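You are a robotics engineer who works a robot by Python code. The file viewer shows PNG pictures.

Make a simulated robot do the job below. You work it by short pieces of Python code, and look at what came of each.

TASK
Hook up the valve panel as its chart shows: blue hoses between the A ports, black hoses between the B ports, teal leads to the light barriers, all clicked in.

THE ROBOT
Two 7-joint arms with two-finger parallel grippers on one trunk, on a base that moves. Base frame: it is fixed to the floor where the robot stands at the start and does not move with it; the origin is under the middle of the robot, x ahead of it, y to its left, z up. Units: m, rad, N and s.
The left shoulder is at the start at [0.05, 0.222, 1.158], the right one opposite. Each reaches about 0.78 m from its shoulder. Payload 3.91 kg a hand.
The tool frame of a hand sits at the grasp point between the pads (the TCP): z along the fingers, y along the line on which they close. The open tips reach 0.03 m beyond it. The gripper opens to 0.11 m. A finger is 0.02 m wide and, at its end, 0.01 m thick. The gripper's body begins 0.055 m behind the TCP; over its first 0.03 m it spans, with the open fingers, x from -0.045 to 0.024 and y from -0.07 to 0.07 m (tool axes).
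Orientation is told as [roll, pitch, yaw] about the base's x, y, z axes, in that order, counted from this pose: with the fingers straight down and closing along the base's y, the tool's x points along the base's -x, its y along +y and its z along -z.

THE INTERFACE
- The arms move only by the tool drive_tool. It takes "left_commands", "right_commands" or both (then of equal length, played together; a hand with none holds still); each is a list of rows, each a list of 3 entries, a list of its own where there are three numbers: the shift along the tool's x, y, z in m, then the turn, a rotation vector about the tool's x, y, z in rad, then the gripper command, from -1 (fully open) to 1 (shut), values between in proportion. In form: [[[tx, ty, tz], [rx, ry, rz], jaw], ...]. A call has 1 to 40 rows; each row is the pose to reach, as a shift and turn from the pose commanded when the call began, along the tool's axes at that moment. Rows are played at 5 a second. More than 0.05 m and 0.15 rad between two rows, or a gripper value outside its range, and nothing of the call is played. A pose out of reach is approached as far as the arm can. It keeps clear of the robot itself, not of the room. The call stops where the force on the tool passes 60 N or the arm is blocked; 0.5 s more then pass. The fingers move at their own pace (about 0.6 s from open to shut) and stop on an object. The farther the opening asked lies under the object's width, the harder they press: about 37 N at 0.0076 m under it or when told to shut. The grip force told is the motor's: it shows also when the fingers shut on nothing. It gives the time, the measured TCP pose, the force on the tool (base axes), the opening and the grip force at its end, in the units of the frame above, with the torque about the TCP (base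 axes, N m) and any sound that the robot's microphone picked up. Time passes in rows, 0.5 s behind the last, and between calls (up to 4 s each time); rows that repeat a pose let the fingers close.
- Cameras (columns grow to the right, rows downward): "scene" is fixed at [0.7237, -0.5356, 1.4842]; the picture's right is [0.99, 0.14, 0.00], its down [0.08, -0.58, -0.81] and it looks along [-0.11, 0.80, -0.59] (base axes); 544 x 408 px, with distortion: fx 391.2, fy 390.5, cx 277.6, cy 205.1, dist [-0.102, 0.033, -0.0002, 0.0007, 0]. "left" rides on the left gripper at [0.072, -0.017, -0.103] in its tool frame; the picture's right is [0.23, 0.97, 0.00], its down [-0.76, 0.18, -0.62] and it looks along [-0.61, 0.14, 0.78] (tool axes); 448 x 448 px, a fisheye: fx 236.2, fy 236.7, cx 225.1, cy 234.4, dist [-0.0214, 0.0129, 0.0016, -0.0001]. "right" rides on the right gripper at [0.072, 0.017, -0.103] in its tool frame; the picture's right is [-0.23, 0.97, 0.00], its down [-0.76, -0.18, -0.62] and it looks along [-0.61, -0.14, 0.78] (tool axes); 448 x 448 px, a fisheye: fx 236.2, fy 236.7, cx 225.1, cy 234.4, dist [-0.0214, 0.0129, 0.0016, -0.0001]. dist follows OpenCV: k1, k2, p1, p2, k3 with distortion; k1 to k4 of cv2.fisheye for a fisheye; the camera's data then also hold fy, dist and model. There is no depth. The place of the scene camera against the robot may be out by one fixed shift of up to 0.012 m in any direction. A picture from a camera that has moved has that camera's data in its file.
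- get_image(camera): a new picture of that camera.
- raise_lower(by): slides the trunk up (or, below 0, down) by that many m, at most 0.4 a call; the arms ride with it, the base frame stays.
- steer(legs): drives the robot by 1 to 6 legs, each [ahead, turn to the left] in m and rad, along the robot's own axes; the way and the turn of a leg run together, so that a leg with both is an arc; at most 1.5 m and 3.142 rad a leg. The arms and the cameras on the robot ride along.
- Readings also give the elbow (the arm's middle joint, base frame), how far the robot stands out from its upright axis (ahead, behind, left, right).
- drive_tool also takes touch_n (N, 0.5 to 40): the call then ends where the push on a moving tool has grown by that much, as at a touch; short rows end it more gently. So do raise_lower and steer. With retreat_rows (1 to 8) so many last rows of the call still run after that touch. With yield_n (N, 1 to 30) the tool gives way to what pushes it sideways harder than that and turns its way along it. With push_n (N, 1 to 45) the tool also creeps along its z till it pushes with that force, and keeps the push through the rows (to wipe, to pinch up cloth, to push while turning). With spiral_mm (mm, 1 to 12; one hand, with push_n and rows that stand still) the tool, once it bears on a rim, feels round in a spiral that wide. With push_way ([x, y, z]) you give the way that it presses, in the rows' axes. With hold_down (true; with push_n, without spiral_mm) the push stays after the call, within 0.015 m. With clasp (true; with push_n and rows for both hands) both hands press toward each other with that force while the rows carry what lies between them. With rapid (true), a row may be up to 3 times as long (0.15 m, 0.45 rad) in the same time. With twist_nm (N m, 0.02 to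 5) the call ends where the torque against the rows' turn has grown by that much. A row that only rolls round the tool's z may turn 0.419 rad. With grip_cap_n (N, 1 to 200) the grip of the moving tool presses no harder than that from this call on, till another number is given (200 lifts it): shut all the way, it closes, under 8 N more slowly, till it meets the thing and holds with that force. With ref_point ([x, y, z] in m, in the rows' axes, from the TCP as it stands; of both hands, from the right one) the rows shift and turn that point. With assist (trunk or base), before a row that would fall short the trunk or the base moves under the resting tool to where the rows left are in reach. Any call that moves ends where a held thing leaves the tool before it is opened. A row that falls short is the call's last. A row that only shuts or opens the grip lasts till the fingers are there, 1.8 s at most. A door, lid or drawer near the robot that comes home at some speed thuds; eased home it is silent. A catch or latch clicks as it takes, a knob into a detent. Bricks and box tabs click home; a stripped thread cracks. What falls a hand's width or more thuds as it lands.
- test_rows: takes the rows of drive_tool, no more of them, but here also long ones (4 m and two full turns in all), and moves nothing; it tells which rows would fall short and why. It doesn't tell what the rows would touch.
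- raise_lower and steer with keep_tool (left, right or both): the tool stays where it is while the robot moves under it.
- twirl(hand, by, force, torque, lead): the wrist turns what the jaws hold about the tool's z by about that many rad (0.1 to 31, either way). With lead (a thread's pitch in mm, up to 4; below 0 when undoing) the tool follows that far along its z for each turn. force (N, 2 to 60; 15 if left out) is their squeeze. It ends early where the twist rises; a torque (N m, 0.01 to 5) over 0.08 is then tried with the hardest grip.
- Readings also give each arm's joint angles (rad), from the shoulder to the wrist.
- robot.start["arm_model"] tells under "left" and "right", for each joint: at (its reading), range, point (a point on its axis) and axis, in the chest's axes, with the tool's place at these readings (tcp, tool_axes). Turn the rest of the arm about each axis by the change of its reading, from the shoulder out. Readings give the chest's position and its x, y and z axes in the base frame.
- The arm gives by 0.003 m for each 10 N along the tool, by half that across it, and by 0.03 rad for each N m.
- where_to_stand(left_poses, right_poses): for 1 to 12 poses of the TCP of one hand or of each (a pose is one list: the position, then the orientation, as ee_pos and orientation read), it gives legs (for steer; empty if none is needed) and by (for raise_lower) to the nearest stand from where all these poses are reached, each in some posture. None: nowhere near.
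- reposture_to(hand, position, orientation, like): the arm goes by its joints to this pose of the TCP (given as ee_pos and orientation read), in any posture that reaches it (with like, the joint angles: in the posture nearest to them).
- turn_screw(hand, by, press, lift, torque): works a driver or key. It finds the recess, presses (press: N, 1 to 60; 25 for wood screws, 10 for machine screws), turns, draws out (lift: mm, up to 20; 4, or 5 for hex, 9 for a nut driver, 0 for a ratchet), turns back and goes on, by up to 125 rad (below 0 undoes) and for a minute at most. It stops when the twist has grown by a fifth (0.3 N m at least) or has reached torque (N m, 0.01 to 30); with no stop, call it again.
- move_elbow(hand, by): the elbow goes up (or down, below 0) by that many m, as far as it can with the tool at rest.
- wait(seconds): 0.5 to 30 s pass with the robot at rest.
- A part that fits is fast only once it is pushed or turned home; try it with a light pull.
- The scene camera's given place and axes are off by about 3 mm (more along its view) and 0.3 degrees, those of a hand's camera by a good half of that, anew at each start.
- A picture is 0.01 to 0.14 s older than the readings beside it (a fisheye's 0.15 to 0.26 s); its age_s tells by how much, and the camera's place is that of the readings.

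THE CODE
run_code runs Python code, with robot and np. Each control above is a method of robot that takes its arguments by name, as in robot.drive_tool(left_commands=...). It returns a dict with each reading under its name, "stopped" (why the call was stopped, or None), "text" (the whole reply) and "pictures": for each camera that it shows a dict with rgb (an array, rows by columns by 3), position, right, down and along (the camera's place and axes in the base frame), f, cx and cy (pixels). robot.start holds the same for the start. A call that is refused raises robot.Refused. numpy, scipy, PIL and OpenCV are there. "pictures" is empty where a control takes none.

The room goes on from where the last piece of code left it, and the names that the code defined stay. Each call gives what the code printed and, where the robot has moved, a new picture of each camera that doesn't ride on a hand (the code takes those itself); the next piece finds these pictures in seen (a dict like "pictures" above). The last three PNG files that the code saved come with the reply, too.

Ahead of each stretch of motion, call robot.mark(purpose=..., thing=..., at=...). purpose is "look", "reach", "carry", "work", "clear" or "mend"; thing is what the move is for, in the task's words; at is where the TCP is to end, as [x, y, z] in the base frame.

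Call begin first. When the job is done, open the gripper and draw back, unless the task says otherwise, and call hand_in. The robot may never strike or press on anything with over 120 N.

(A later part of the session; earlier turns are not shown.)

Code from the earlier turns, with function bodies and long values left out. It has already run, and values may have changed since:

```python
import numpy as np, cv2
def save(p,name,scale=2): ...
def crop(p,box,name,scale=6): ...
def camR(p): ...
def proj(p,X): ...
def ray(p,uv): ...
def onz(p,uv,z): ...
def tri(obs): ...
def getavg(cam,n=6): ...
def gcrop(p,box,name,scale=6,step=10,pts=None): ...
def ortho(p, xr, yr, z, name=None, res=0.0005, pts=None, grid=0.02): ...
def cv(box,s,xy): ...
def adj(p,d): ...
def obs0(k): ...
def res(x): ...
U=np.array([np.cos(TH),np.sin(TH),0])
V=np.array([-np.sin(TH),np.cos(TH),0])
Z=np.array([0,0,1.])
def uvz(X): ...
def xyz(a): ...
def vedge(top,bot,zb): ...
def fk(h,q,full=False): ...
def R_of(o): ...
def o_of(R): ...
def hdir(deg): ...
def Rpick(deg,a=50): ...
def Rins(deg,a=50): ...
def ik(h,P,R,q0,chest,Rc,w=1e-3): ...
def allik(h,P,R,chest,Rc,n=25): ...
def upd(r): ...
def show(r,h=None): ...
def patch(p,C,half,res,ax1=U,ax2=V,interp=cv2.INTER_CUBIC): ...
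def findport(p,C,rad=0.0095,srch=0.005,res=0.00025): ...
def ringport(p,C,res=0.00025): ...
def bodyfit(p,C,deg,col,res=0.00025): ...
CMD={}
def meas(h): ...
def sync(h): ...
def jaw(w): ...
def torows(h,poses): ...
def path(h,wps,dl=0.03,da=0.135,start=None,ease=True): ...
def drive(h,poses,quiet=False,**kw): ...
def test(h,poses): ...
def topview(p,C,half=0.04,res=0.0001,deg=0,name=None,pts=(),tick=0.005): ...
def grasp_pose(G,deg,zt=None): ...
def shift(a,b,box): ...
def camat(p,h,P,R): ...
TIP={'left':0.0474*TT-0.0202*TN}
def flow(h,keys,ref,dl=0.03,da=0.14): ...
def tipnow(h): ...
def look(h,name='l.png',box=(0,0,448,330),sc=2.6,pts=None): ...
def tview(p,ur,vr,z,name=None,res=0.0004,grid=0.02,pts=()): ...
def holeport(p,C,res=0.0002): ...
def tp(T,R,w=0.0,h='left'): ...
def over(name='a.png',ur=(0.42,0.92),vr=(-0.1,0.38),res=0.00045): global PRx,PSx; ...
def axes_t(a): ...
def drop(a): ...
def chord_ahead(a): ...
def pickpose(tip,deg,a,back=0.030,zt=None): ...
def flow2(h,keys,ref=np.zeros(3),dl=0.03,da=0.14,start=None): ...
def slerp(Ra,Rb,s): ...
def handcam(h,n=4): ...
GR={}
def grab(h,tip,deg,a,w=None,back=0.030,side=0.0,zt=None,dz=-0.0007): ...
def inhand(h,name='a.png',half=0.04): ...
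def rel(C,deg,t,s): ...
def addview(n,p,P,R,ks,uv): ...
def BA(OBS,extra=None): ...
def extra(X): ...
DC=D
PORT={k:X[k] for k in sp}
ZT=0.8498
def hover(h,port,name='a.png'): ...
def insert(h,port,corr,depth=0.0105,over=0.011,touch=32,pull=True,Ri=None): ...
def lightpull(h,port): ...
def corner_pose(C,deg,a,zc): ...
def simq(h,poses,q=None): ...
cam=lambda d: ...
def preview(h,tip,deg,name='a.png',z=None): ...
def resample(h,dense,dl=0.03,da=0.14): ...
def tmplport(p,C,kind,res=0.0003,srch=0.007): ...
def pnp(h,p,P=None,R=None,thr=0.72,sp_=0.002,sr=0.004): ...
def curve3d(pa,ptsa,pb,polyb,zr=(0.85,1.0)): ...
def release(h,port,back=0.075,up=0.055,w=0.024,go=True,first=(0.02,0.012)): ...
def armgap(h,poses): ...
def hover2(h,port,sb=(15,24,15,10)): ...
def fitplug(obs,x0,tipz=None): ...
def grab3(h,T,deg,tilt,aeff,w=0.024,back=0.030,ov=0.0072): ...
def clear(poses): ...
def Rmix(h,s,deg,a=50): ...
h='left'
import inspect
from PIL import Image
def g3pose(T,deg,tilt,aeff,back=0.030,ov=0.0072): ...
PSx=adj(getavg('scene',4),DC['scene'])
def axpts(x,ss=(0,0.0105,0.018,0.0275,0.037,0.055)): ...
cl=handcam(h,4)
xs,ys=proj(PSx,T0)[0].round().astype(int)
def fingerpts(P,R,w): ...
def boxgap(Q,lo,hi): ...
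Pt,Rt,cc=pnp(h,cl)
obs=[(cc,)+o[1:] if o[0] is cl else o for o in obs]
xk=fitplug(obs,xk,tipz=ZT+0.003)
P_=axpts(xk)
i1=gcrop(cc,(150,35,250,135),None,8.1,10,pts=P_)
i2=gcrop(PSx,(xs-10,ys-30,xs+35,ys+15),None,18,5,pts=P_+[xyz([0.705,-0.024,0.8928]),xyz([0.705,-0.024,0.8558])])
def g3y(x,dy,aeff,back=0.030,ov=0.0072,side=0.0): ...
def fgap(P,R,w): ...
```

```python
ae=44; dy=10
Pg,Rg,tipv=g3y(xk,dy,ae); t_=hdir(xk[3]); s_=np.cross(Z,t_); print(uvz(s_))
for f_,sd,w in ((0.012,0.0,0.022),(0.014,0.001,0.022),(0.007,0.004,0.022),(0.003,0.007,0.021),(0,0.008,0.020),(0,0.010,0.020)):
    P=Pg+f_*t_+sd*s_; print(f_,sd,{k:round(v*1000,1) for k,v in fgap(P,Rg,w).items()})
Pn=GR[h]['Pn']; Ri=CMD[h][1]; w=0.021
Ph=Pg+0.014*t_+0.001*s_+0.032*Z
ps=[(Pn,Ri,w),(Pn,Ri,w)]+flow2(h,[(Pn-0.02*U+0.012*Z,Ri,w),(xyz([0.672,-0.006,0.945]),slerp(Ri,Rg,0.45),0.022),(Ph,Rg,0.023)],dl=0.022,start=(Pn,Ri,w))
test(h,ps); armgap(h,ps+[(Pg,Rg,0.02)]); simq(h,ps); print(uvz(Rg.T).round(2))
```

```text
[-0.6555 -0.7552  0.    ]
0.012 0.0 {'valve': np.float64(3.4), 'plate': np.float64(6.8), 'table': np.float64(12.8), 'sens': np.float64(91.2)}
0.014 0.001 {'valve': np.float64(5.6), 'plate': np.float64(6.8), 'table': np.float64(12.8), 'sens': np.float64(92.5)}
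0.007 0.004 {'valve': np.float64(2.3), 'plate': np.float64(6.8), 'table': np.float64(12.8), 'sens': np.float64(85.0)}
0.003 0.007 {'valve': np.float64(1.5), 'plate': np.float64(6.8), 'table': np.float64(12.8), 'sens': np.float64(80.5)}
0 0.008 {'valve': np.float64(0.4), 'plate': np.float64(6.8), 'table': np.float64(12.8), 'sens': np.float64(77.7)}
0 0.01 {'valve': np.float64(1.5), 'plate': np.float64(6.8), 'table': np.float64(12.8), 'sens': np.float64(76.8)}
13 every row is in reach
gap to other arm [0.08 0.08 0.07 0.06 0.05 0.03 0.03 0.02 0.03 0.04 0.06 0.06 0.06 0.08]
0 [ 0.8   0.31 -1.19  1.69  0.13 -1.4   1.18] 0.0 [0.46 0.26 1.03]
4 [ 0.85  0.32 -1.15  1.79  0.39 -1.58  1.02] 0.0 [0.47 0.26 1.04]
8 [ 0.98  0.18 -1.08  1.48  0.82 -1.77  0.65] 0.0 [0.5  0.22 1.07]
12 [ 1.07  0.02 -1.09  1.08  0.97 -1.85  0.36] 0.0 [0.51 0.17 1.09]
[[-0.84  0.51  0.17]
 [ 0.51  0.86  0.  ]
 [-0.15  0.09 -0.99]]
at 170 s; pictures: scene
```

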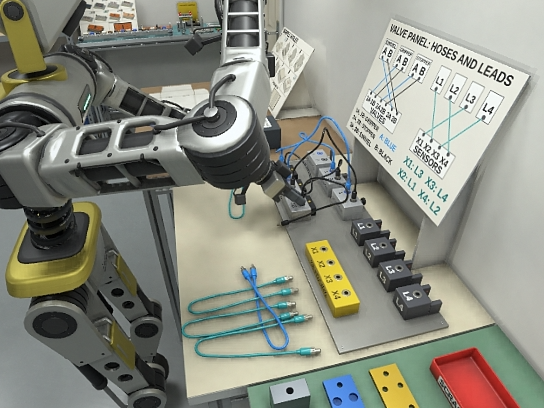

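```python
Ph=Pg+0.014*t_+0.002*s_+0.028*Z
ps=[(Pn,Ri,w),(Pn,Ri,w)]+flow2(h,[(Pn-0.02*U+0.010*Z+0.001*V,Ri,w),(xyz([0.672,0.006,0.934]),slerp(Ri,Rg,0.5),0.022),(Ph,Rg,0.023)],dl=0.022,start=(Pn,Ri,w))
g=armgap(h,ps); print([round(fgap(*p)['valve']*1000,1) for p in ps])
if g>0.027:
    robot.mark(purpose='clear',thing='plug in 3B',at=list(ps[2][0])); drive(h,ps[:3],quiet=True)
    robot.mark(purpose='reach',thing='free plug of the third black hose',at=list(ps[-1][0])); drive(h,ps[3:])
    cl=handcam(h,5); PSx=adj(getavg('scene',4),DC['scene'])
    P_=axpts(xk); xl,yl=proj(cl,P_[3])[0].round().astype(int)
    gcrop(cl,(0,0,448,300),'l.png',2.4,20)
    i1=gcrop(cl,(xl-40,yl-45,xl+40,yl+45),None,9,10,pts=P_)
    i2=gcrop(PSx,(xs-10,ys-30,xs+35,ys+15),None,18,5,pts=P_)
    Image.fromarray(np.hstack([i1,i2])).save('a.png')
```

```text
gap to other arm [0.08 0.08 0.08 0.07 0.06 0.05 0.04 0.04 0.04 0.05 0.06 0.06 0.06]
[np.float64(3.8), np.float64(3.8), np.float64(13.4), np.float64(13.2), np.float64(17.7), np.float64(20.3), np.float64(19.2), np.float64(17.9), np.float64(16.4), np.float64(15.2), np.float64(14.4), np.float64(13.5), np.float64(13.4)]
t 173.3 stopped None
left uvz [ 0.6753 -0.0234  0.9204] F [-0.1  0.1  0.2] T [-0.01  0.01  0.  ] w 0.0225 gf 0.1 q [ 1.07  0.02 -1.12  1.06  0.99 -1.83  0.36] elb [0.51 0.17 1.09]
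  err mm [ 0.4 -0.8 -1.5] rot [-0.001  0.004  0.003] rows 10
  >> ["left joints allow a turn about the tool's z of: [3.316, -2.793]"]
at 173 s; pictures: scene, l.png, a.png
```

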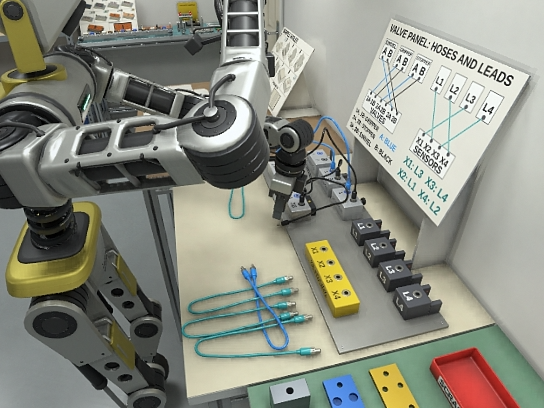

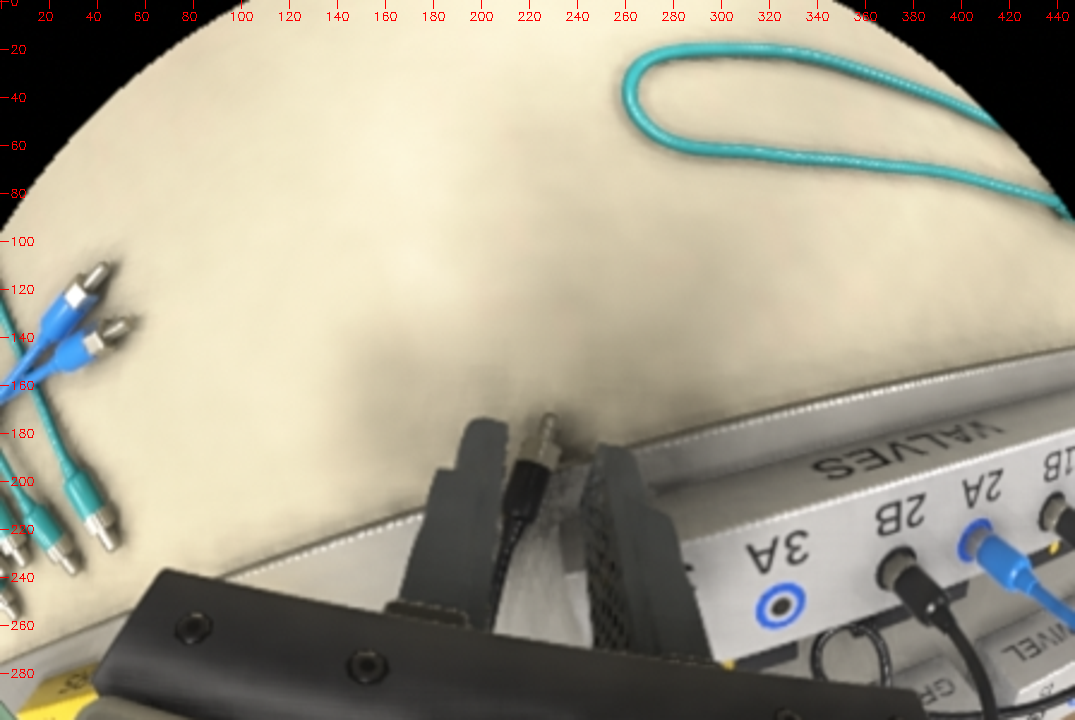

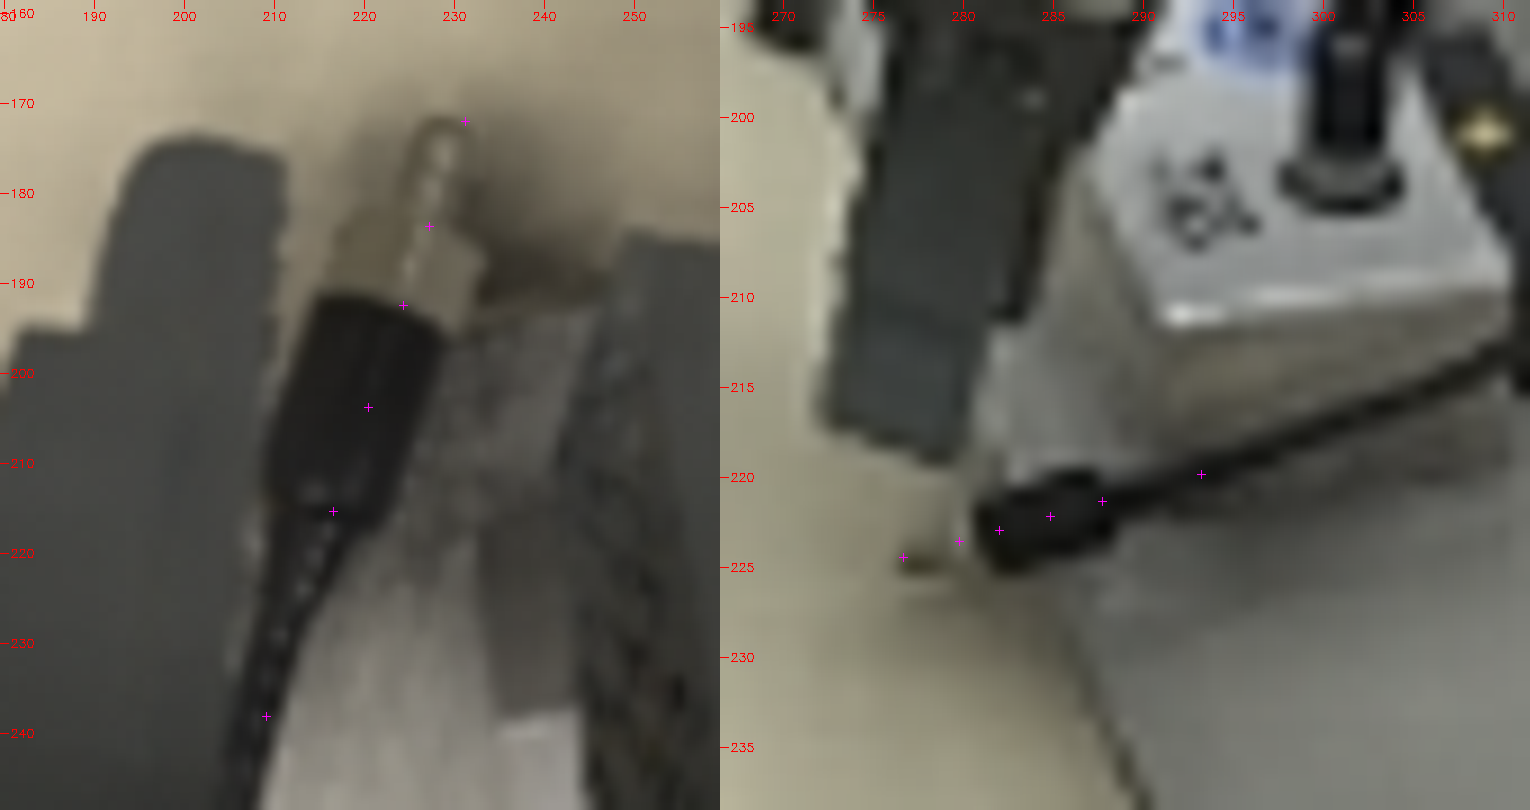

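```python
Pf=Pg+0.011*s_
robot.mark(purpose='reach',thing='free plug of the third black hose',at=list(Pf))
ps=flow2(h,[(Pg+0.014*t_+0.002*s_+0.008*Z,Rg,0.0225),(Pg+0.012*t_+0.003*s_-0.001*Z,Rg,0.0225),(Pg+0.006*t_+0.008*s_-0.0005*Z,Rg,0.0225),(Pf,Rg,0.0225)],dl=0.008)
drive(h,ps,touch_n=8)
cl=handcam(h,5); PSx=adj(getavg('scene',4),DC['scene'])
xk2=xk.copy(); 
P_=[CMD[h][0]+CMD[h][1]@(tipv-s*axes_t(ae)[0]) for s in (0,0.0105,0.018,0.0275,0.037,0.055)]; xl,yl=proj(cl,P_[3])[0].round().astype(int)
i1=gcrop(cl,(xl-40,yl-45,xl+40,yl+45),None,9,10,pts=P_)
i2=gcrop(PSx,(xs-10,ys-30,xs+35,ys+15),None,18,5,pts=P_)
Image.fromarray(np.hstack([i1,i2])).save('a.png')
```

```text
t 175.6 stopped None
left uvz [ 0.6802 -0.0387  0.8915] F [-0.   0.2  0.4] T [ 0.01 -0.    0.  ] w 0.0225 gf 0.1 q [ 1.06 -0.06 -1.14  0.92  0.95 -1.75  0.32] elb [0.51 0.15 1.09]
  err mm [ 0.6 -0.1 -2.4] rot [-0.     0.002  0.005] rows 8
  >> ["left joints allow a turn about the tool's z of: [3.316, -2.967]"]
at 176 s; pictures: scene, a.png
```

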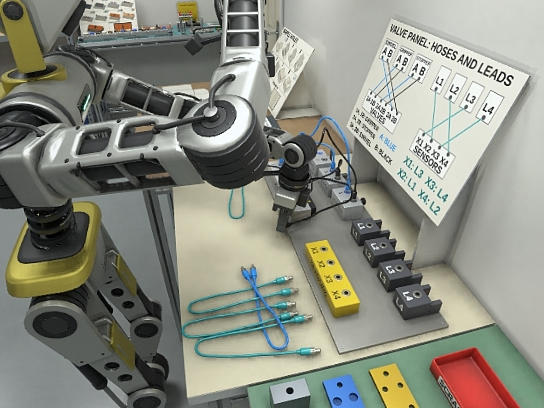

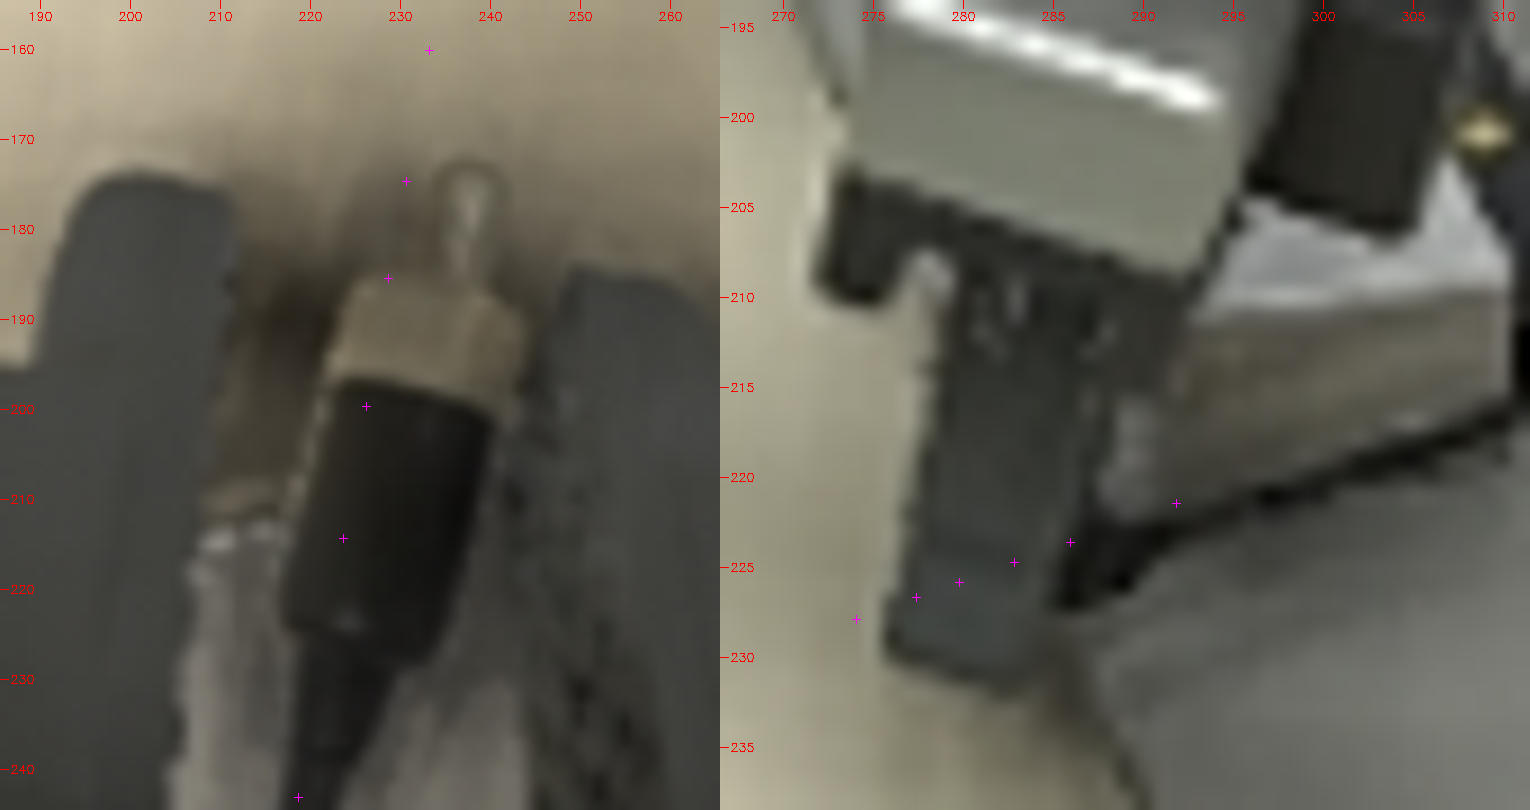

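```python
obs=[(cl,0.0,(238,172.3),0.8),(cl,0.018,(231.8,198.3),0.8),(cl,0.037,(225.3,226),1.0),(cl,0.048,(221.5,241),2.5),
     (PSx,0.036,(287.7,224.9),0.5),(PSx,0.053,(293,222.8),0.8)]
xk2=fitplug(obs,xk+[0.002,-0.01,0,0,0],tipz=ZT+0.003)
print('plug in tool frame',[(CMD[h][1].T@(p-cl['P'])*1000).round(1) for p in axpts(xk2,(0,0.03))],(tipv*1000).round(1))
for ae2 in (42,44):
  for sd in (0.002,0.004,0.006):
    P,R,tv=g3y(xk2,xk[3]+dy-xk2[3],ae2,side=sd); print(ae2,sd,uvz(P-CMD[h][0])*1000,{k:round(v*1000,1) for k,v in fgap(P,R,0.0225).items()},round(fgap(P,R,0.0135)['valve']*1000,1))
```

```text
[  0.6681  -0.0254   0.8508 143.4062  34.0997] [ 0.2  0.3 -0.1 -1.3 -0.8 -0.8 -0.5  0.4  2.3 -1.9  1.6 -0.7 -0.4]
plug in tool frame [array([ 9.6,  5.4, 44.2]), array([-11.9,   3. ,  23.4])] [16.8 -0.  45.8]
42 0.002 [ 6.4399 -2.7631 -0.7468] {'valve': np.float64(0.0), 'plate': np.float64(6.2), 'table': np.float64(12.2), 'sens': np.float64(71.0)} 3.2
42 0.004 [ 5.4112 -4.4783 -0.7468] {'valve': np.float64(1.1), 'plate': np.float64(6.2), 'table': np.float64(12.2), 'sens': np.float64(69.7)} 4.9
42 0.006 [ 4.3826 -6.1934 -0.7468] {'valve': np.float64(2.8), 'plate': np.float64(6.2), 'table': np.float64(12.2), 'sens': np.float64(68.5)} 6.6
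44 0.002 [ 7.0395 -3.1227 -0.8276] {'valve': np.float64(0.0), 'plate': np.float64(6.0), 'table': np.float64(12.0), 'sens': np.float64(70.1)} 3.5
44 0.004 [ 6.0108 -4.8379 -0.8276] {'valve': np.float64(1.4), 'plate': np.float64(6.0), 'table': np.float64(12.0), 'sens': np.float64(68.9)} 5.3
44 0.006 [ 4.9821 -6.5531 -0.8276] {'valve': np.float64(3.1), 'plate': np.float64(6.0), 'table': np.float64(12.0), 'sens': np.float64(67.7)} 7.0
at 176 s; pictures: none, as the robot has not moved
```

```python
ae=43
P,R,tv=g3y(xk2,xk[3]+dy-xk2[3]-3,ae,back=0.031,side=0.003); print(uvz(P-CMD[h][0])*1000,fgap(P,R,0.0215))
P=P+0.0012*Z
robot.mark(purpose='reach',thing='free plug of the third black hose',at=list(P))
P0=CMD[h][0]
r=drive(h,[(0.5*(P0+P)-0.0008*s_,slerp(CMD[h][1],R,0.5),0.0225),(P,R,0.0225),(P,R,0.0225)],touch_n=6)
if not r['stopped']:
    r=drive(h,[(P,R,0.0)]); tt,tn=axes_t(ae); TIP[h]=tv.copy(); TIP[h][1]=0; GR[h]=dict(a=ae,deg=xk[3]+dy-3,tt=tt,tn=tn)
    inhand(h,'a.png'); PSx=adj(getavg('scene',4),DC['scene']); Pm,Rm=meas(h)
    gcrop(PSx,(xs-10,ys-30,xs+35,ys+15),'l.png',18,5,pts=[Pm+Rm@(TIP[h]-s*tt) for s in (0,0.0105,0.018,0.0275,0.037,0.055)])
```

```text
[ 6.7795 -4.1733 -0.2221] {'valve': np.float64(0.002405267149672589), 'plate': np.float64(0.006648320047547784), 'table': np.float64(0.01264832004754779), 'sens': np.float64(0.07060807194572555)}
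t 176.7 stopped stopped in row 2 (left hand): the force on the tool changed by as much as was asked; the commanded pose now lies on the row's line, as far along as the tool got
left uvz [ 0.6803 -0.0386  0.8913] F [-1.5  0.4  0.5] T [0.02 0.   0.08] w 0.0224 gf 0.0 q [ 1.06 -0.06 -1.14  0.92  0.95 -1.75  0.3 ] elb [0.51 0.15 1.09]
  err mm [-6.1  4.2 -3.5] rot [0.009 0.013 0.033] rows 3
  >> ["left joints allow a turn about the tool's z of: [3.316, -2.967]", "stopped in row 2 (left hand): the force on the tool changed by as much as was asked; the commanded pose now lies on the row's line, as far along as the tool got"]
at 177 s; pictures: scene
```

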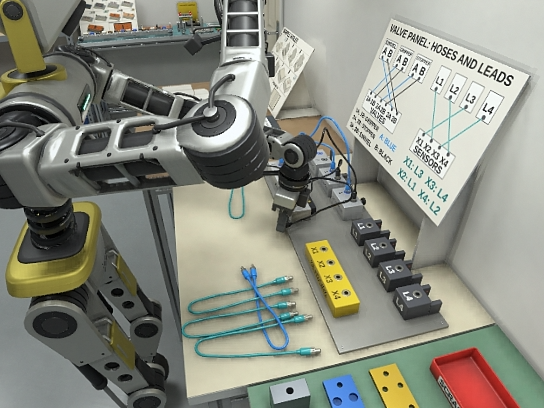

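```python
cl=handcam(h,5); PSx=adj(getavg('scene',4),DC['scene']); PRx=adj(getavg('right',4),DC['right'])
Pm,Rm=meas(h)
gcrop(cl,(120,120,448,330),'l.png',3.5,20,pts=[PORT['3B']+z*Z for z in (0,0.0265,0.035,0.05)])
i2=gcrop(PSx,(262,165,322,235),None,12,5,pts=[PORT['3B']+z*Z for z in (0,0.0265,0.035,0.05)]+[Pm+Rm@np.array([x,y,-0.055]) for x in(-0.024,0.024) for y in(-0.07,0.07)])
x_,y_=proj(PRx,PORT['3B'])[0].round().astype(int)
i3=gcrop(PRx,(x_-35,y_-40,x_+35,y_+30),None,12,5,pts=[PORT['3B']+z*Z for z in (0,0.0265,0.035,0.05)])
Image.fromarray(np.hstack([i2,i3])).save('a.png')
print(Rm.T@(PORT['3B']+0.035*Z-Pm))
```

```text
[-0.0197  0.0659 -0.0404]
at 177 s; pictures: l.png, a.png
```

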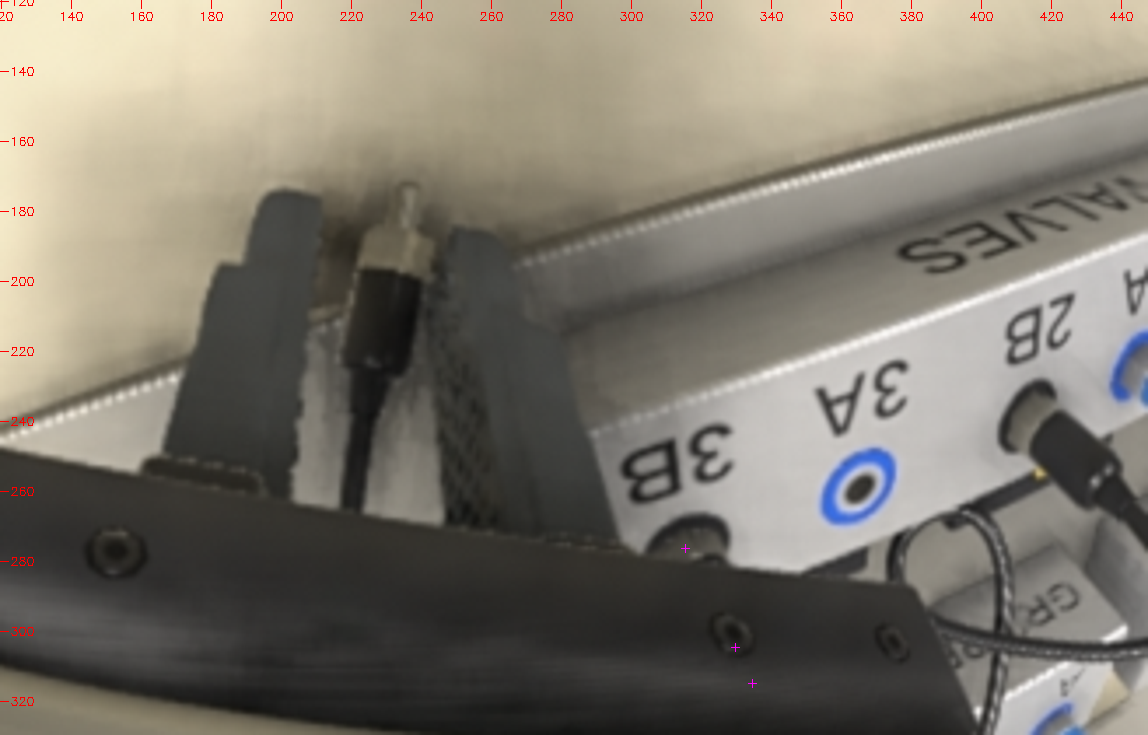

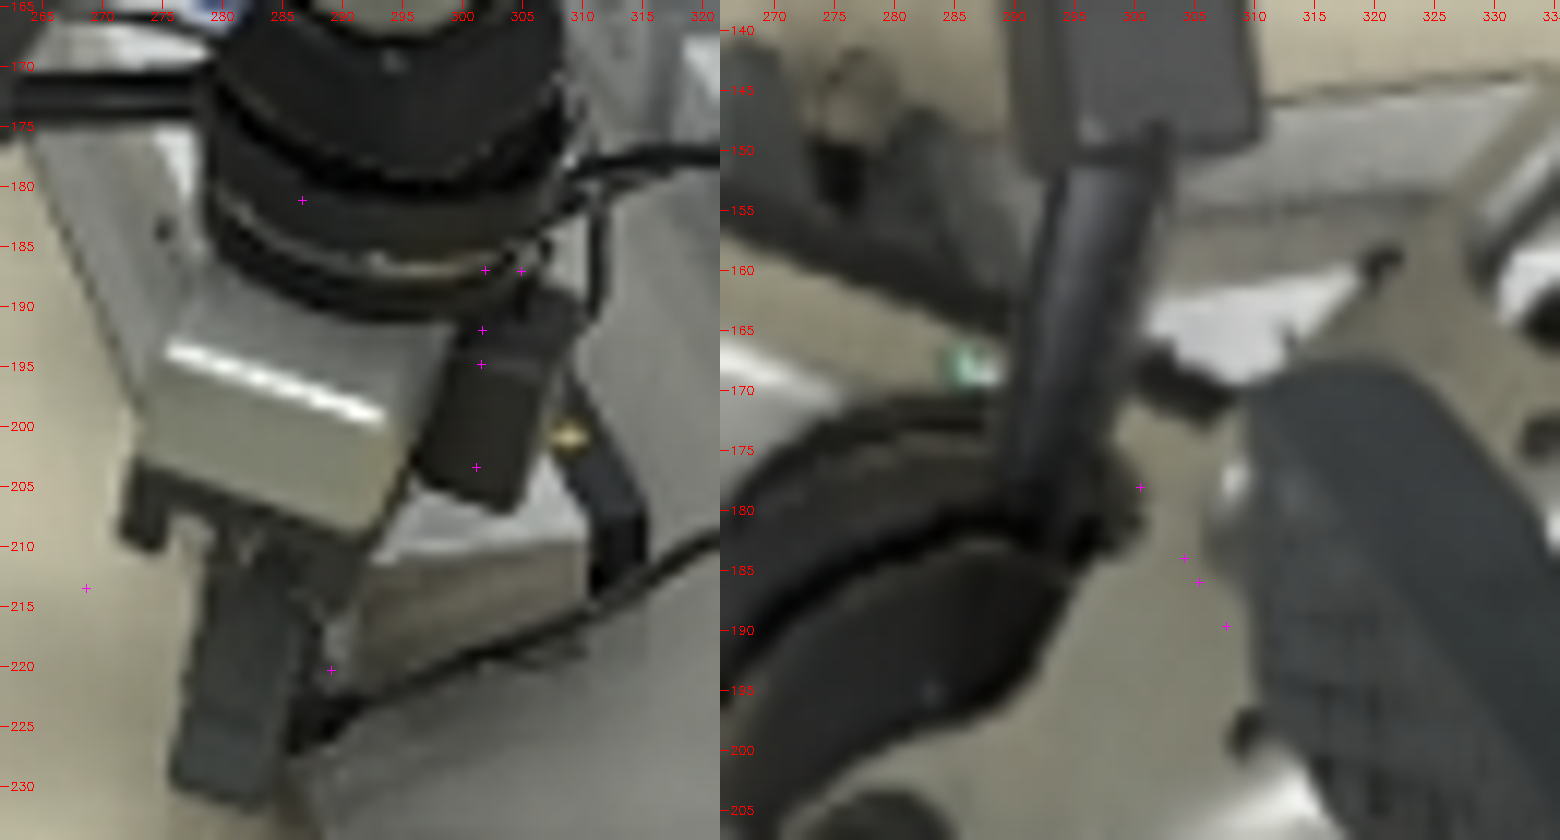

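```python
Pm,Rm=meas(h); R=Rpick(148,43-34.1); yv=R[:,1]; tv_=hdir(146)
P0=Pm.copy(); P0[2]=0.8935
Pf=P0-0.0085*yv-0.0075*tv_
robot.mark(purpose='reach',thing='free plug of the third black hose',at=list(Pf))
r=drive(h,[(P0-0.005*yv+0.001*tv_,R,0.0225),(P0-0.0105*yv+0.001*tv_,R,0.0225),(P0-0.0095*yv-0.002*tv_,R,0.0225),(Pf,R,0.0225),(Pf,R,0.0225)],touch_n=7)
cl=handcam(h,5); PSx=adj(getavg('scene',4),DC['scene'])
tt,tn=axes_t(43); tipv=(0.030+chord_ahead(43))*tt-(drop(43)-0.0072)*tn
P_=[cl['P']+cl['R']@(tipv-s*tt) for s in (0,0.0105,0.018,0.0275,0.037,0.055)]; xl,yl=proj(cl,P_[3])[0].round().astype(int)
i1=gcrop(cl,(xl-40,yl-45,xl+40,yl+45),None,9,10,pts=P_)
i2=gcrop(PSx,(xs-10,ys-25,xs+35,ys+20),None,18,5,pts=P_)
Image.fromarray(np.hstack([i1,i2])).save('a.png')
```

```text
t 178.0 stopped None
left uvz [ 0.6832 -0.0482  0.8946] F [ 0.7 -0.5 -0.2] T [-0.01  0.   -0.02] w 0.0225 gf 0.1 q [ 1.07 -0.08 -1.14  0.9   0.94 -1.73  0.3 ] elb [0.51 0.14 1.09]
  err mm [1.2 1.7 1.1] rot [-0.005 -0.004 -0.004] rows 5
  >> ["left joints allow a turn about the tool's z of: [3.316, -2.967]"]
at 178 s; pictures: scene, a.png
```

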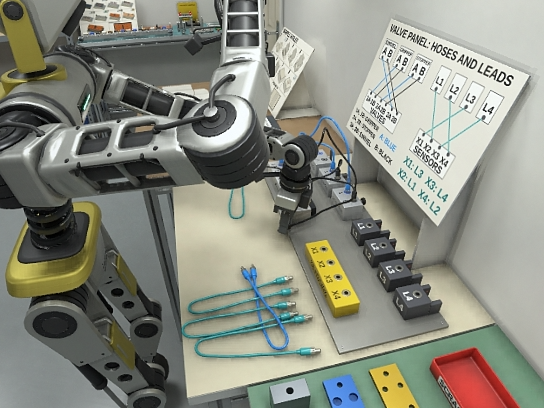

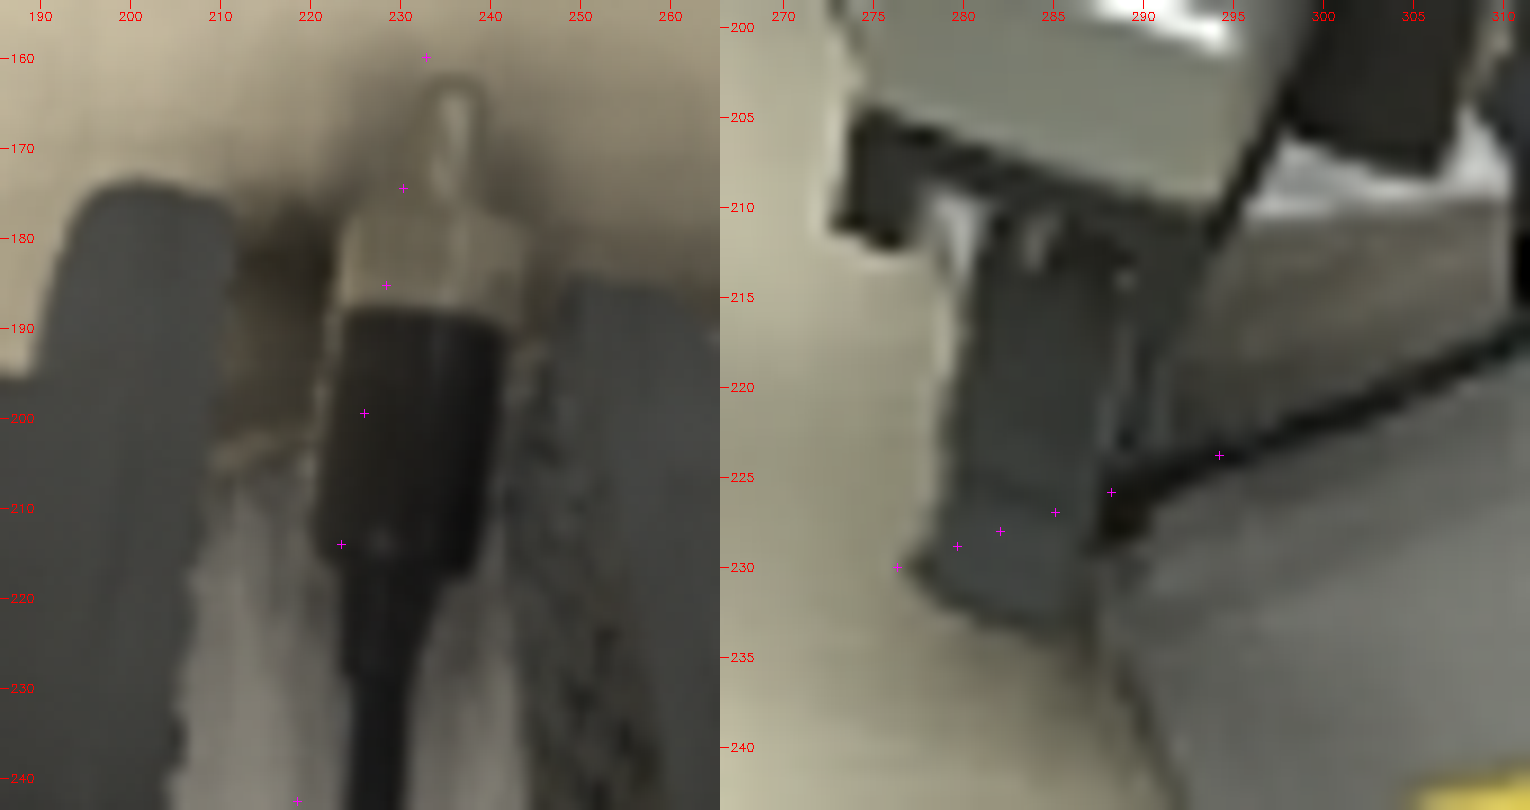

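```python
obs=[(cl,0.0,(236.3,162),0.8),(cl,0.018,(232.6,188.7),0.8),(cl,0.037,(229,217),1.0),(cl,0.048,(227.8,232),2.5),
     (PSx,0.037,(289.6,226.6),0.5),(PSx,0.055,(295,223.8),0.8),(PSx,0.0,(277.3,230),1.0)]
xk3=fitplug(obs,xk2+[0.0,-0.01,0,5,0],tipz=ZT+0.003)
pt=[cl['R'].T@(p-cl['P']) for p in axpts(xk3,(0,0.03))]; print(np.round(np.array(pt)*1000,1),(tipv*1000).round(1))
ax=(pt[0]-pt[1])/0.03; print('aeff',np.degrees(np.arctan2(ax[2],ax[0])))
d_=pt[0]-tipv; d_[1]=0; print('shift tool mm',d_*1000, 'world',uvz(cl['R']@d_)*1000)
```

```text
[  0.6646  -0.0347   0.851  150.6936  30.7077] [-0.1  0.4  0.1 -0.8 -0.2 -0.3 -0.5  0.7  0.3 -1.1  1.2  0.4 -0.1 -0.2 -0.3]
[[15.7  2.7 46.4]
 [-7.5  3.9 27.4]] [17.2  0.  45.5]
aeff 39.41786312542667
shift tool mm [-1.5016  0.      0.9116] world [ 1.1394 -0.7181 -1.1277]
at 178 s; pictures: none, as the robot has not moved
```

```python
def fingerpts(P,R,w):
    L=[]
    for s in (-1,1):
        for z,th in ((0.03,0.01),(0.012,0.011),(0.011,0.017),(-0.01,0.021),(-0.05,0.027)):
            for x in (-0.01,0.01):
                for y in (w/2,w/2+th): L.append(P+R@np.array([x,s*y,z]))
    return np.array(L)
def fgap(P,R,w):
    Q=uvz(fingerpts(P,R,w)); Q2=[]
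    for b in (0,20):
        for lv in range(4):
            for s in np.linspace(0,1,6):
                A_=Q[b+lv*4:b+lv*4+4]*(1-s)+Q[b+lv*4+4:b+lv*4+8]*s
                for t in np.linspace(0,1,5): Q2+=[A_[0]*(1-t)+A_[2]*t,A_[1]*(1-t)+A_[3]*t]
    Q2=np.array(Q2)
    return {k:round(float(v)*1000,1) for k,v in dict(valve=boxgap(Q2,(0.704,-0.0232,0.8),(0.765,0.237,0.8928)),plate=boxgap(Q2,(0.686,-0.4,0.8),(0.93,0.28,0.8558)),table=Q[:,2].min()-ZT,sens=boxgap(Q2,(0.704,-0.33,0.8),(0.76,-0.138,0.8888))).items()}
ae=45; P,R,tv=g3y(xk3,-1,ae,back=0.0305,side=0.004); print(uvz(P-CMD[h][0])*1000,fgap(P,R,0.0225),fgap(*CMD[h],0.0225))
if fgap(P,R,0.0225)['valve']>0.8:
    P=P+(CMD[h][0]-cl['P'])*0.7
    r=drive(h,[(P,R,0.0225),(P,R,0.0225)],quiet=True)
    if np.linalg.norm(r[h+'_contact_force'])<4:
        r=drive(h,[(P,R,0.0)]); tt,tn=axes_t(ae); TIP[h]=tv.copy(); TIP[h][1]=0; GR[h]=dict(a=ae,deg=xk3[3]-1,tt=tt,tn=tn)
        inhand(h,'a.png'); PSx=adj(getavg('scene',4),DC['scene']); Pm,Rm=meas(h)
        gcrop(PSx,(xs-10,ys-25,xs+35,ys+20),'l.png',18,5,pts=[Pm+Rm@(TIP[h]-s*tt) for s in (0,0.0105,0.018,0.0275,0.037,0.055)])
    else: show(r,h)
```

```text
[ 4.5996 -1.7403 -1.6045] {'valve': 2.8, 'plate': 4.6, 'table': 10.6, 'sens': 57.8} {'valve': 4.1, 'plate': 6.5, 'table': 12.5, 'sens': 63.4}
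t 179.5 stopped None
left uvz [ 0.6866 -0.0517  0.8928] F [-0.5  0.   0.8] T [-0.01  0.01  0.  ] w 0.0122 gf 37.3 q [ 1.12 -0.19 -1.14  0.66  0.96 -1.74  0.23] elb [0.51 0.11 1.11]
  err mm [0.2 0.8 1.6] rot [-0.005 -0.006 -0.011] rows 1
  >> ["left joints allow a turn about the tool's z of: [3.142, -2.793]"]
at 180 s; pictures: scene, a.png, l.png
```

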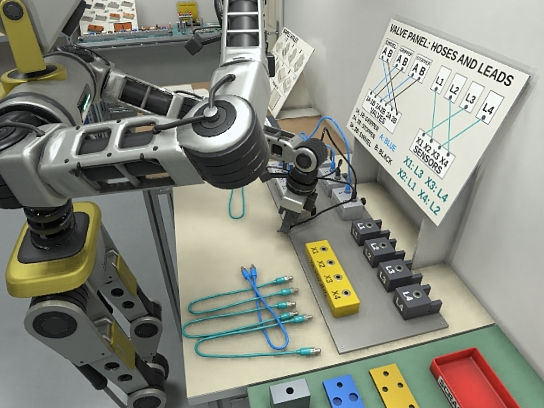

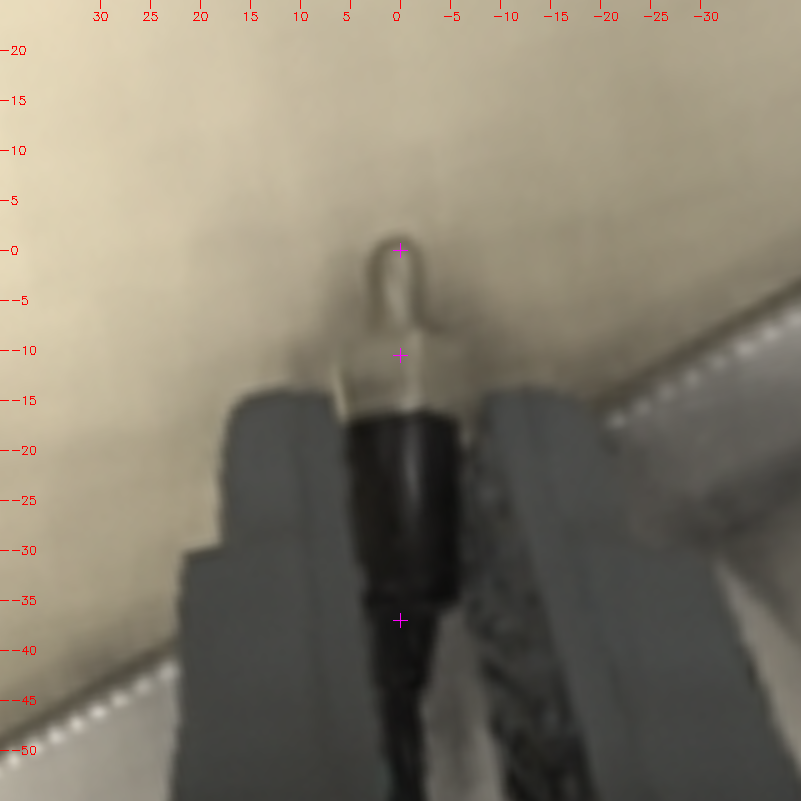

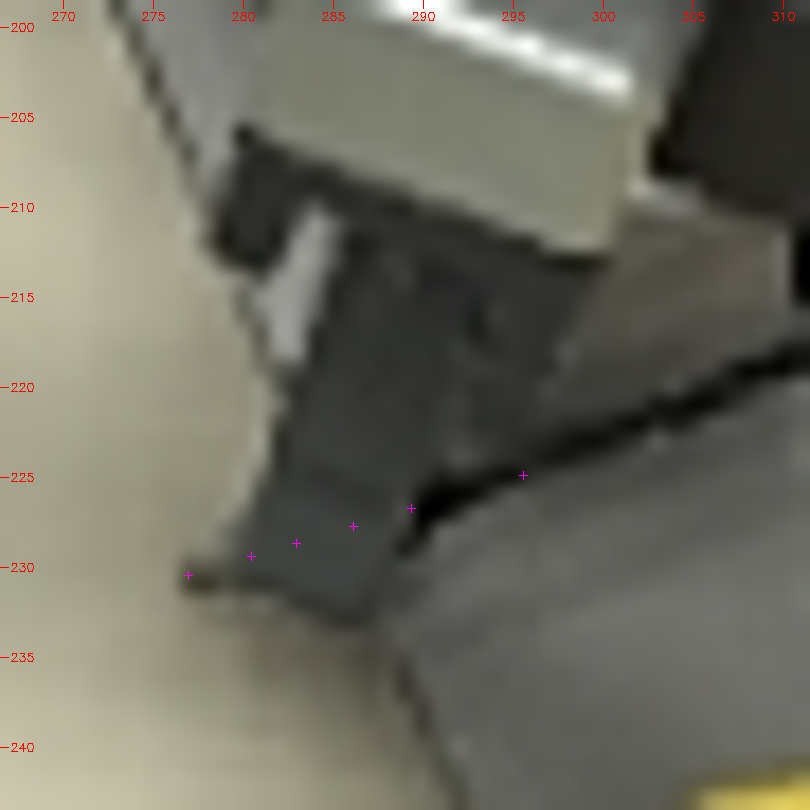

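```python
TIP[h]=TIP[h]+0.0016*GR[h]['tt']
PRx=adj(getavg('right',6),DC['right']); PSx=adj(getavg('scene',6),DC['scene'])
pts=[PORT[k] for k in ('WA','WB','GA','GB','1A','1B','2A','2B')]
gcrop(PRx,(320,140,440,260),'a.png',8,10,pts=pts)
gcrop(PSx,(262,105,372,205),'l.png',9,10,pts=pts);
```

```text
at 180 s; pictures: a.png, l.png
```

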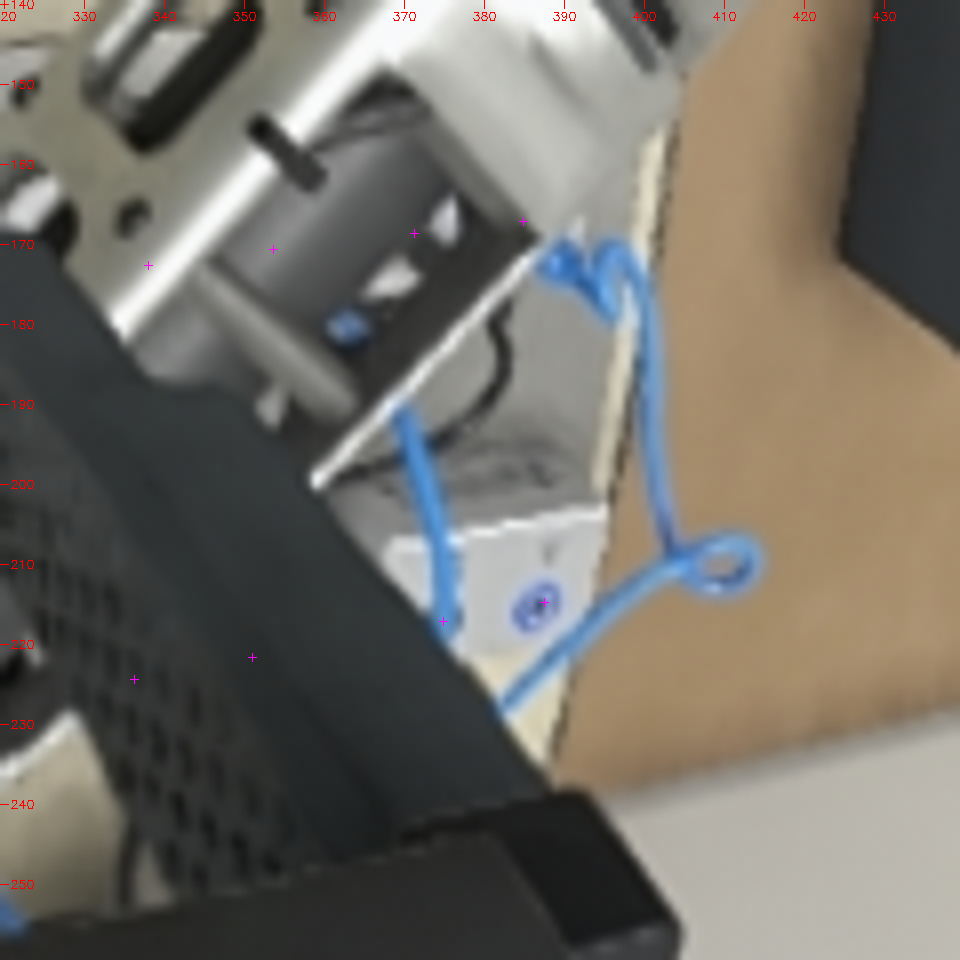

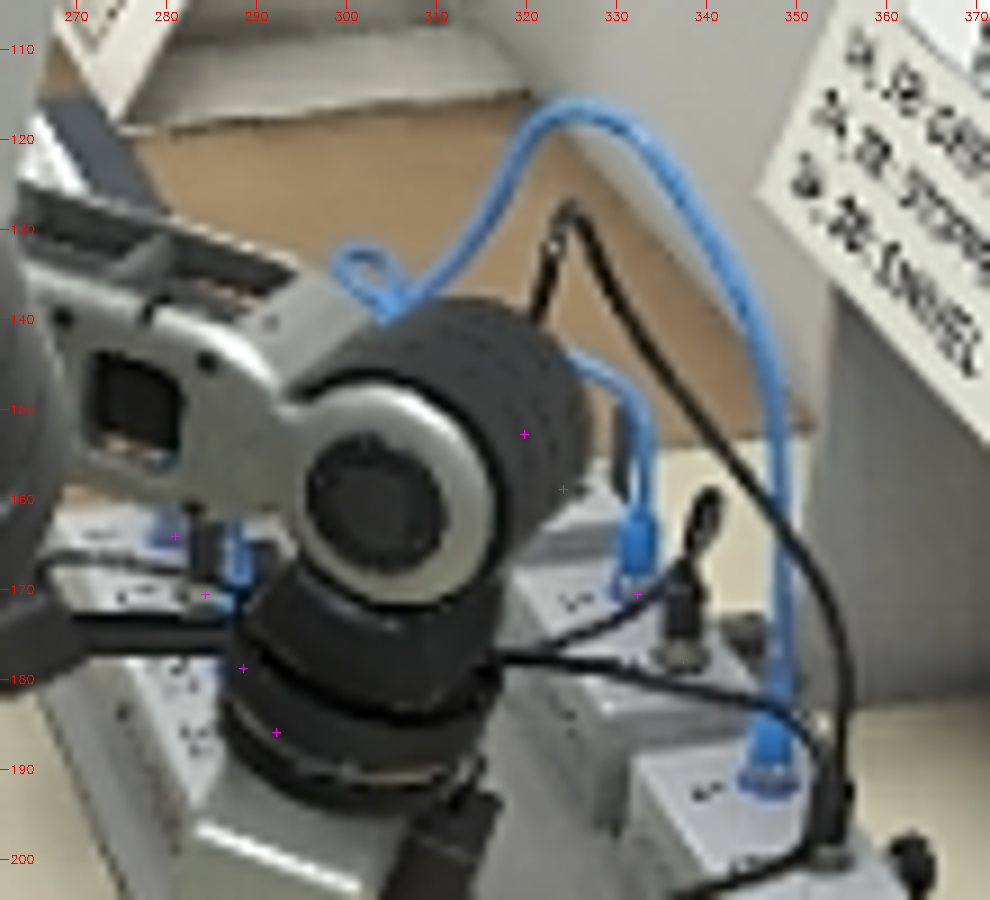

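```python
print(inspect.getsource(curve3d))
sc=[(332.5,149),(330,146),(325,144),(318,142.5),(311,141),(305,137),(301.5,132.7),(299,135),(302,139),(298,143.5),(292,146),(285,148),(279,150),(276,151.5)]
poly=[(360,240),(372,234),(382,228),(390,220),(397,213.5),(404,209.5),(411,207),(414,209),(412.5,212.5),(408,213),(404,209),(402,200),(401,188),(400,176),(397,170.5),(395,173),(396,179),(390,172.5)]
cv1=curve3d(PSx,sc,PRx,poly,zr=(0.9,1.02))
print(uvz(tri([(PSx,(301.8,135)),(PRx,(409.7,210))])[0]))
```

```text
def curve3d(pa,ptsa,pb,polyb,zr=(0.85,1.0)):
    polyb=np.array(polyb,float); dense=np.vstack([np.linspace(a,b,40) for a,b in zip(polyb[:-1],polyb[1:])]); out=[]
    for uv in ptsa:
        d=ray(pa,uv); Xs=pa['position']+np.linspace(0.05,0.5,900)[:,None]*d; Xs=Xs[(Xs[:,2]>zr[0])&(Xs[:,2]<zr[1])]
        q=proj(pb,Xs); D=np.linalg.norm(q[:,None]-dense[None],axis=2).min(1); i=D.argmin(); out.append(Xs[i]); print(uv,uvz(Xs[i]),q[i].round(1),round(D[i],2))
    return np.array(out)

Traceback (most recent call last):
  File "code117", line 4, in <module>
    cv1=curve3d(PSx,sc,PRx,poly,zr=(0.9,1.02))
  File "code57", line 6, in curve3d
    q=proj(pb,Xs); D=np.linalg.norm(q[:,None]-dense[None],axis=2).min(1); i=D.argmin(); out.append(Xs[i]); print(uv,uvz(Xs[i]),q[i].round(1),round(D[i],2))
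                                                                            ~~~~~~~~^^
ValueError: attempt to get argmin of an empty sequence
at 180 s; pictures: none, as the robot has not moved
```

```python
def curve3d(pa,ptsa,pb,polyb,zr=(0.85,1.0)):
    polyb=np.array(polyb,float); dense=np.vstack([np.linspace(a,b,40) for a,b in zip(polyb[:-1],polyb[1:])]); out=[]
    for uv in ptsa:
        Xs=np.array([onz(pa,uv,z) for z in zr]); Xs=np.linspace(Xs[0],Xs[1],400)
        q=proj(pb,Xs); D=np.linalg.norm(q[:,None]-dense[None],axis=2).min(1); i=D.argmin(); out.append(Xs[i]); print(uv,uvz(Xs[i]).round(3),q[i].round(1),round(D[i],2))
    return np.array(out)
cv1=curve3d(PSx,sc,PRx,poly,zr=(0.9,1.02))
print(uvz(tri([(PSx,(301.8,135)),(PRx,(409.7,210))])[0]))
```

```text
(332.5, 149) [0.857 0.111 0.978] [360.  240.1] 0.14
(330, 146) [0.846 0.104 0.992] [360.5 241.2] 1.25
(325, 144) [0.836 0.118 0.993] [366.8 236.6] 0.06
(318, 142.5) [0.84  0.182 0.965] [385.1 224.9] 0.04
(311, 141) [0.827 0.204 0.961] [393.  217.2] 0.01
(305, 137) [0.823 0.247 0.954] [406. 211.] 0.02
(301.5, 132.7) [0.818 0.268 0.959] [413.9 209.3] 0.01
(299, 135) [0.793 0.214 0.979] [403.9 208.3] 0.07
(302, 139) [0.81  0.236 0.954] [403.6 207. ] 0.06
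(298, 143.5) [0.799 0.239 0.939] [402. 199.] 0.05
(292, 146) [0.779 0.235 0.935] [401.2 190.8] 0.01
(285, 148) [0.756 0.228 0.935] [400.5 181.7] 0.14
(279, 150) [0.73  0.201 0.946] [395.3 174.5] 0.05
(276, 151.5) [0.724 0.21  0.937] [396.8 169.4] 1.17
[0.8143 0.2506 0.9609]
at 180 s; pictures: none, as the robot has not moved
```

```python
Pp=PORT['WB']; Ri=Rins(-32,45); Rg=CMD[h][1]
keys=[(xyz([0.655,-0.028,0.875]),slerp(Rg,Ri,0.15),0),(xyz([0.66,0.005,0.915]),slerp(Rg,Ri,0.6),0),(xyz([0.685,0.06,0.975]),slerp(Rg,Ri,0.95),0),(xyz([0.73,0.13,1.025]),Ri,0),(xyz([0.80,0.19,1.025]),Ri,0),(Pp+0.085*Z-0.008*U+0.003*V,Ri,0),(Pp+0.045*Z,Ri,0),(Pp+0.017*Z,Ri,0)]
ps=flow2(h,keys,ref=TIP[h],dl=0.028)
test(h,ps); g=armgap(h,ps); clear(ps); simq(h,ps)
```

```text
22 every row is in reach
gap to other arm [0.06 0.05 0.03 0.03 0.05 0.08 0.11 0.12 0.12 0.13 0.15 0.17 0.2  0.22 0.24 0.26 0.28 0.29 0.3  0.31 0.31 0.31]
chart gap [0.172 0.19  0.204 0.212 0.225 0.235 0.242 0.21  0.204 0.199 0.19  0.174 0.156 0.159 0.136 0.108 0.081 0.059 0.098 0.097 0.097 0.097]
lowest body [0.963 0.987 0.996 1.003 1.011 1.024 1.028 1.029 1.044 1.059 1.069 1.071 1.071 1.071 1.071 1.063 1.049 1.027 1.001 0.974 0.964 0.963]
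0 [ 1.06 -0.02 -1.11  1.04  0.94 -1.79  0.38] 0.0 [0.51 0.16 1.09]
4 [ 0.87  0.41 -1.    1.85  0.77 -1.58  0.54] 0.0 [0.46 0.29 1.05]
8 [ 0.78  0.74 -0.78  2.09  0.82 -1.3   0.44] 0.0 [0.41 0.38 1.07]
12 [ 0.84  0.85 -0.66  1.86  1.07 -1.19  0.15] 0.0 [0.41 0.4  1.1 ]
16 [ 0.97  0.69 -0.69  1.36  1.15 -1.11 -0.2 ] 0.0 [0.45 0.36 1.1 ]
20 [ 0.9   0.58 -0.72  1.13  1.15 -0.94 -0.37] 0.0 [0.45 0.34 1.08]
21 [ 0.9   0.58 -0.72  1.13  1.15 -0.93 -0.37] 0.0 [0.45 0.34 1.08]
at 180 s; pictures: scene
```

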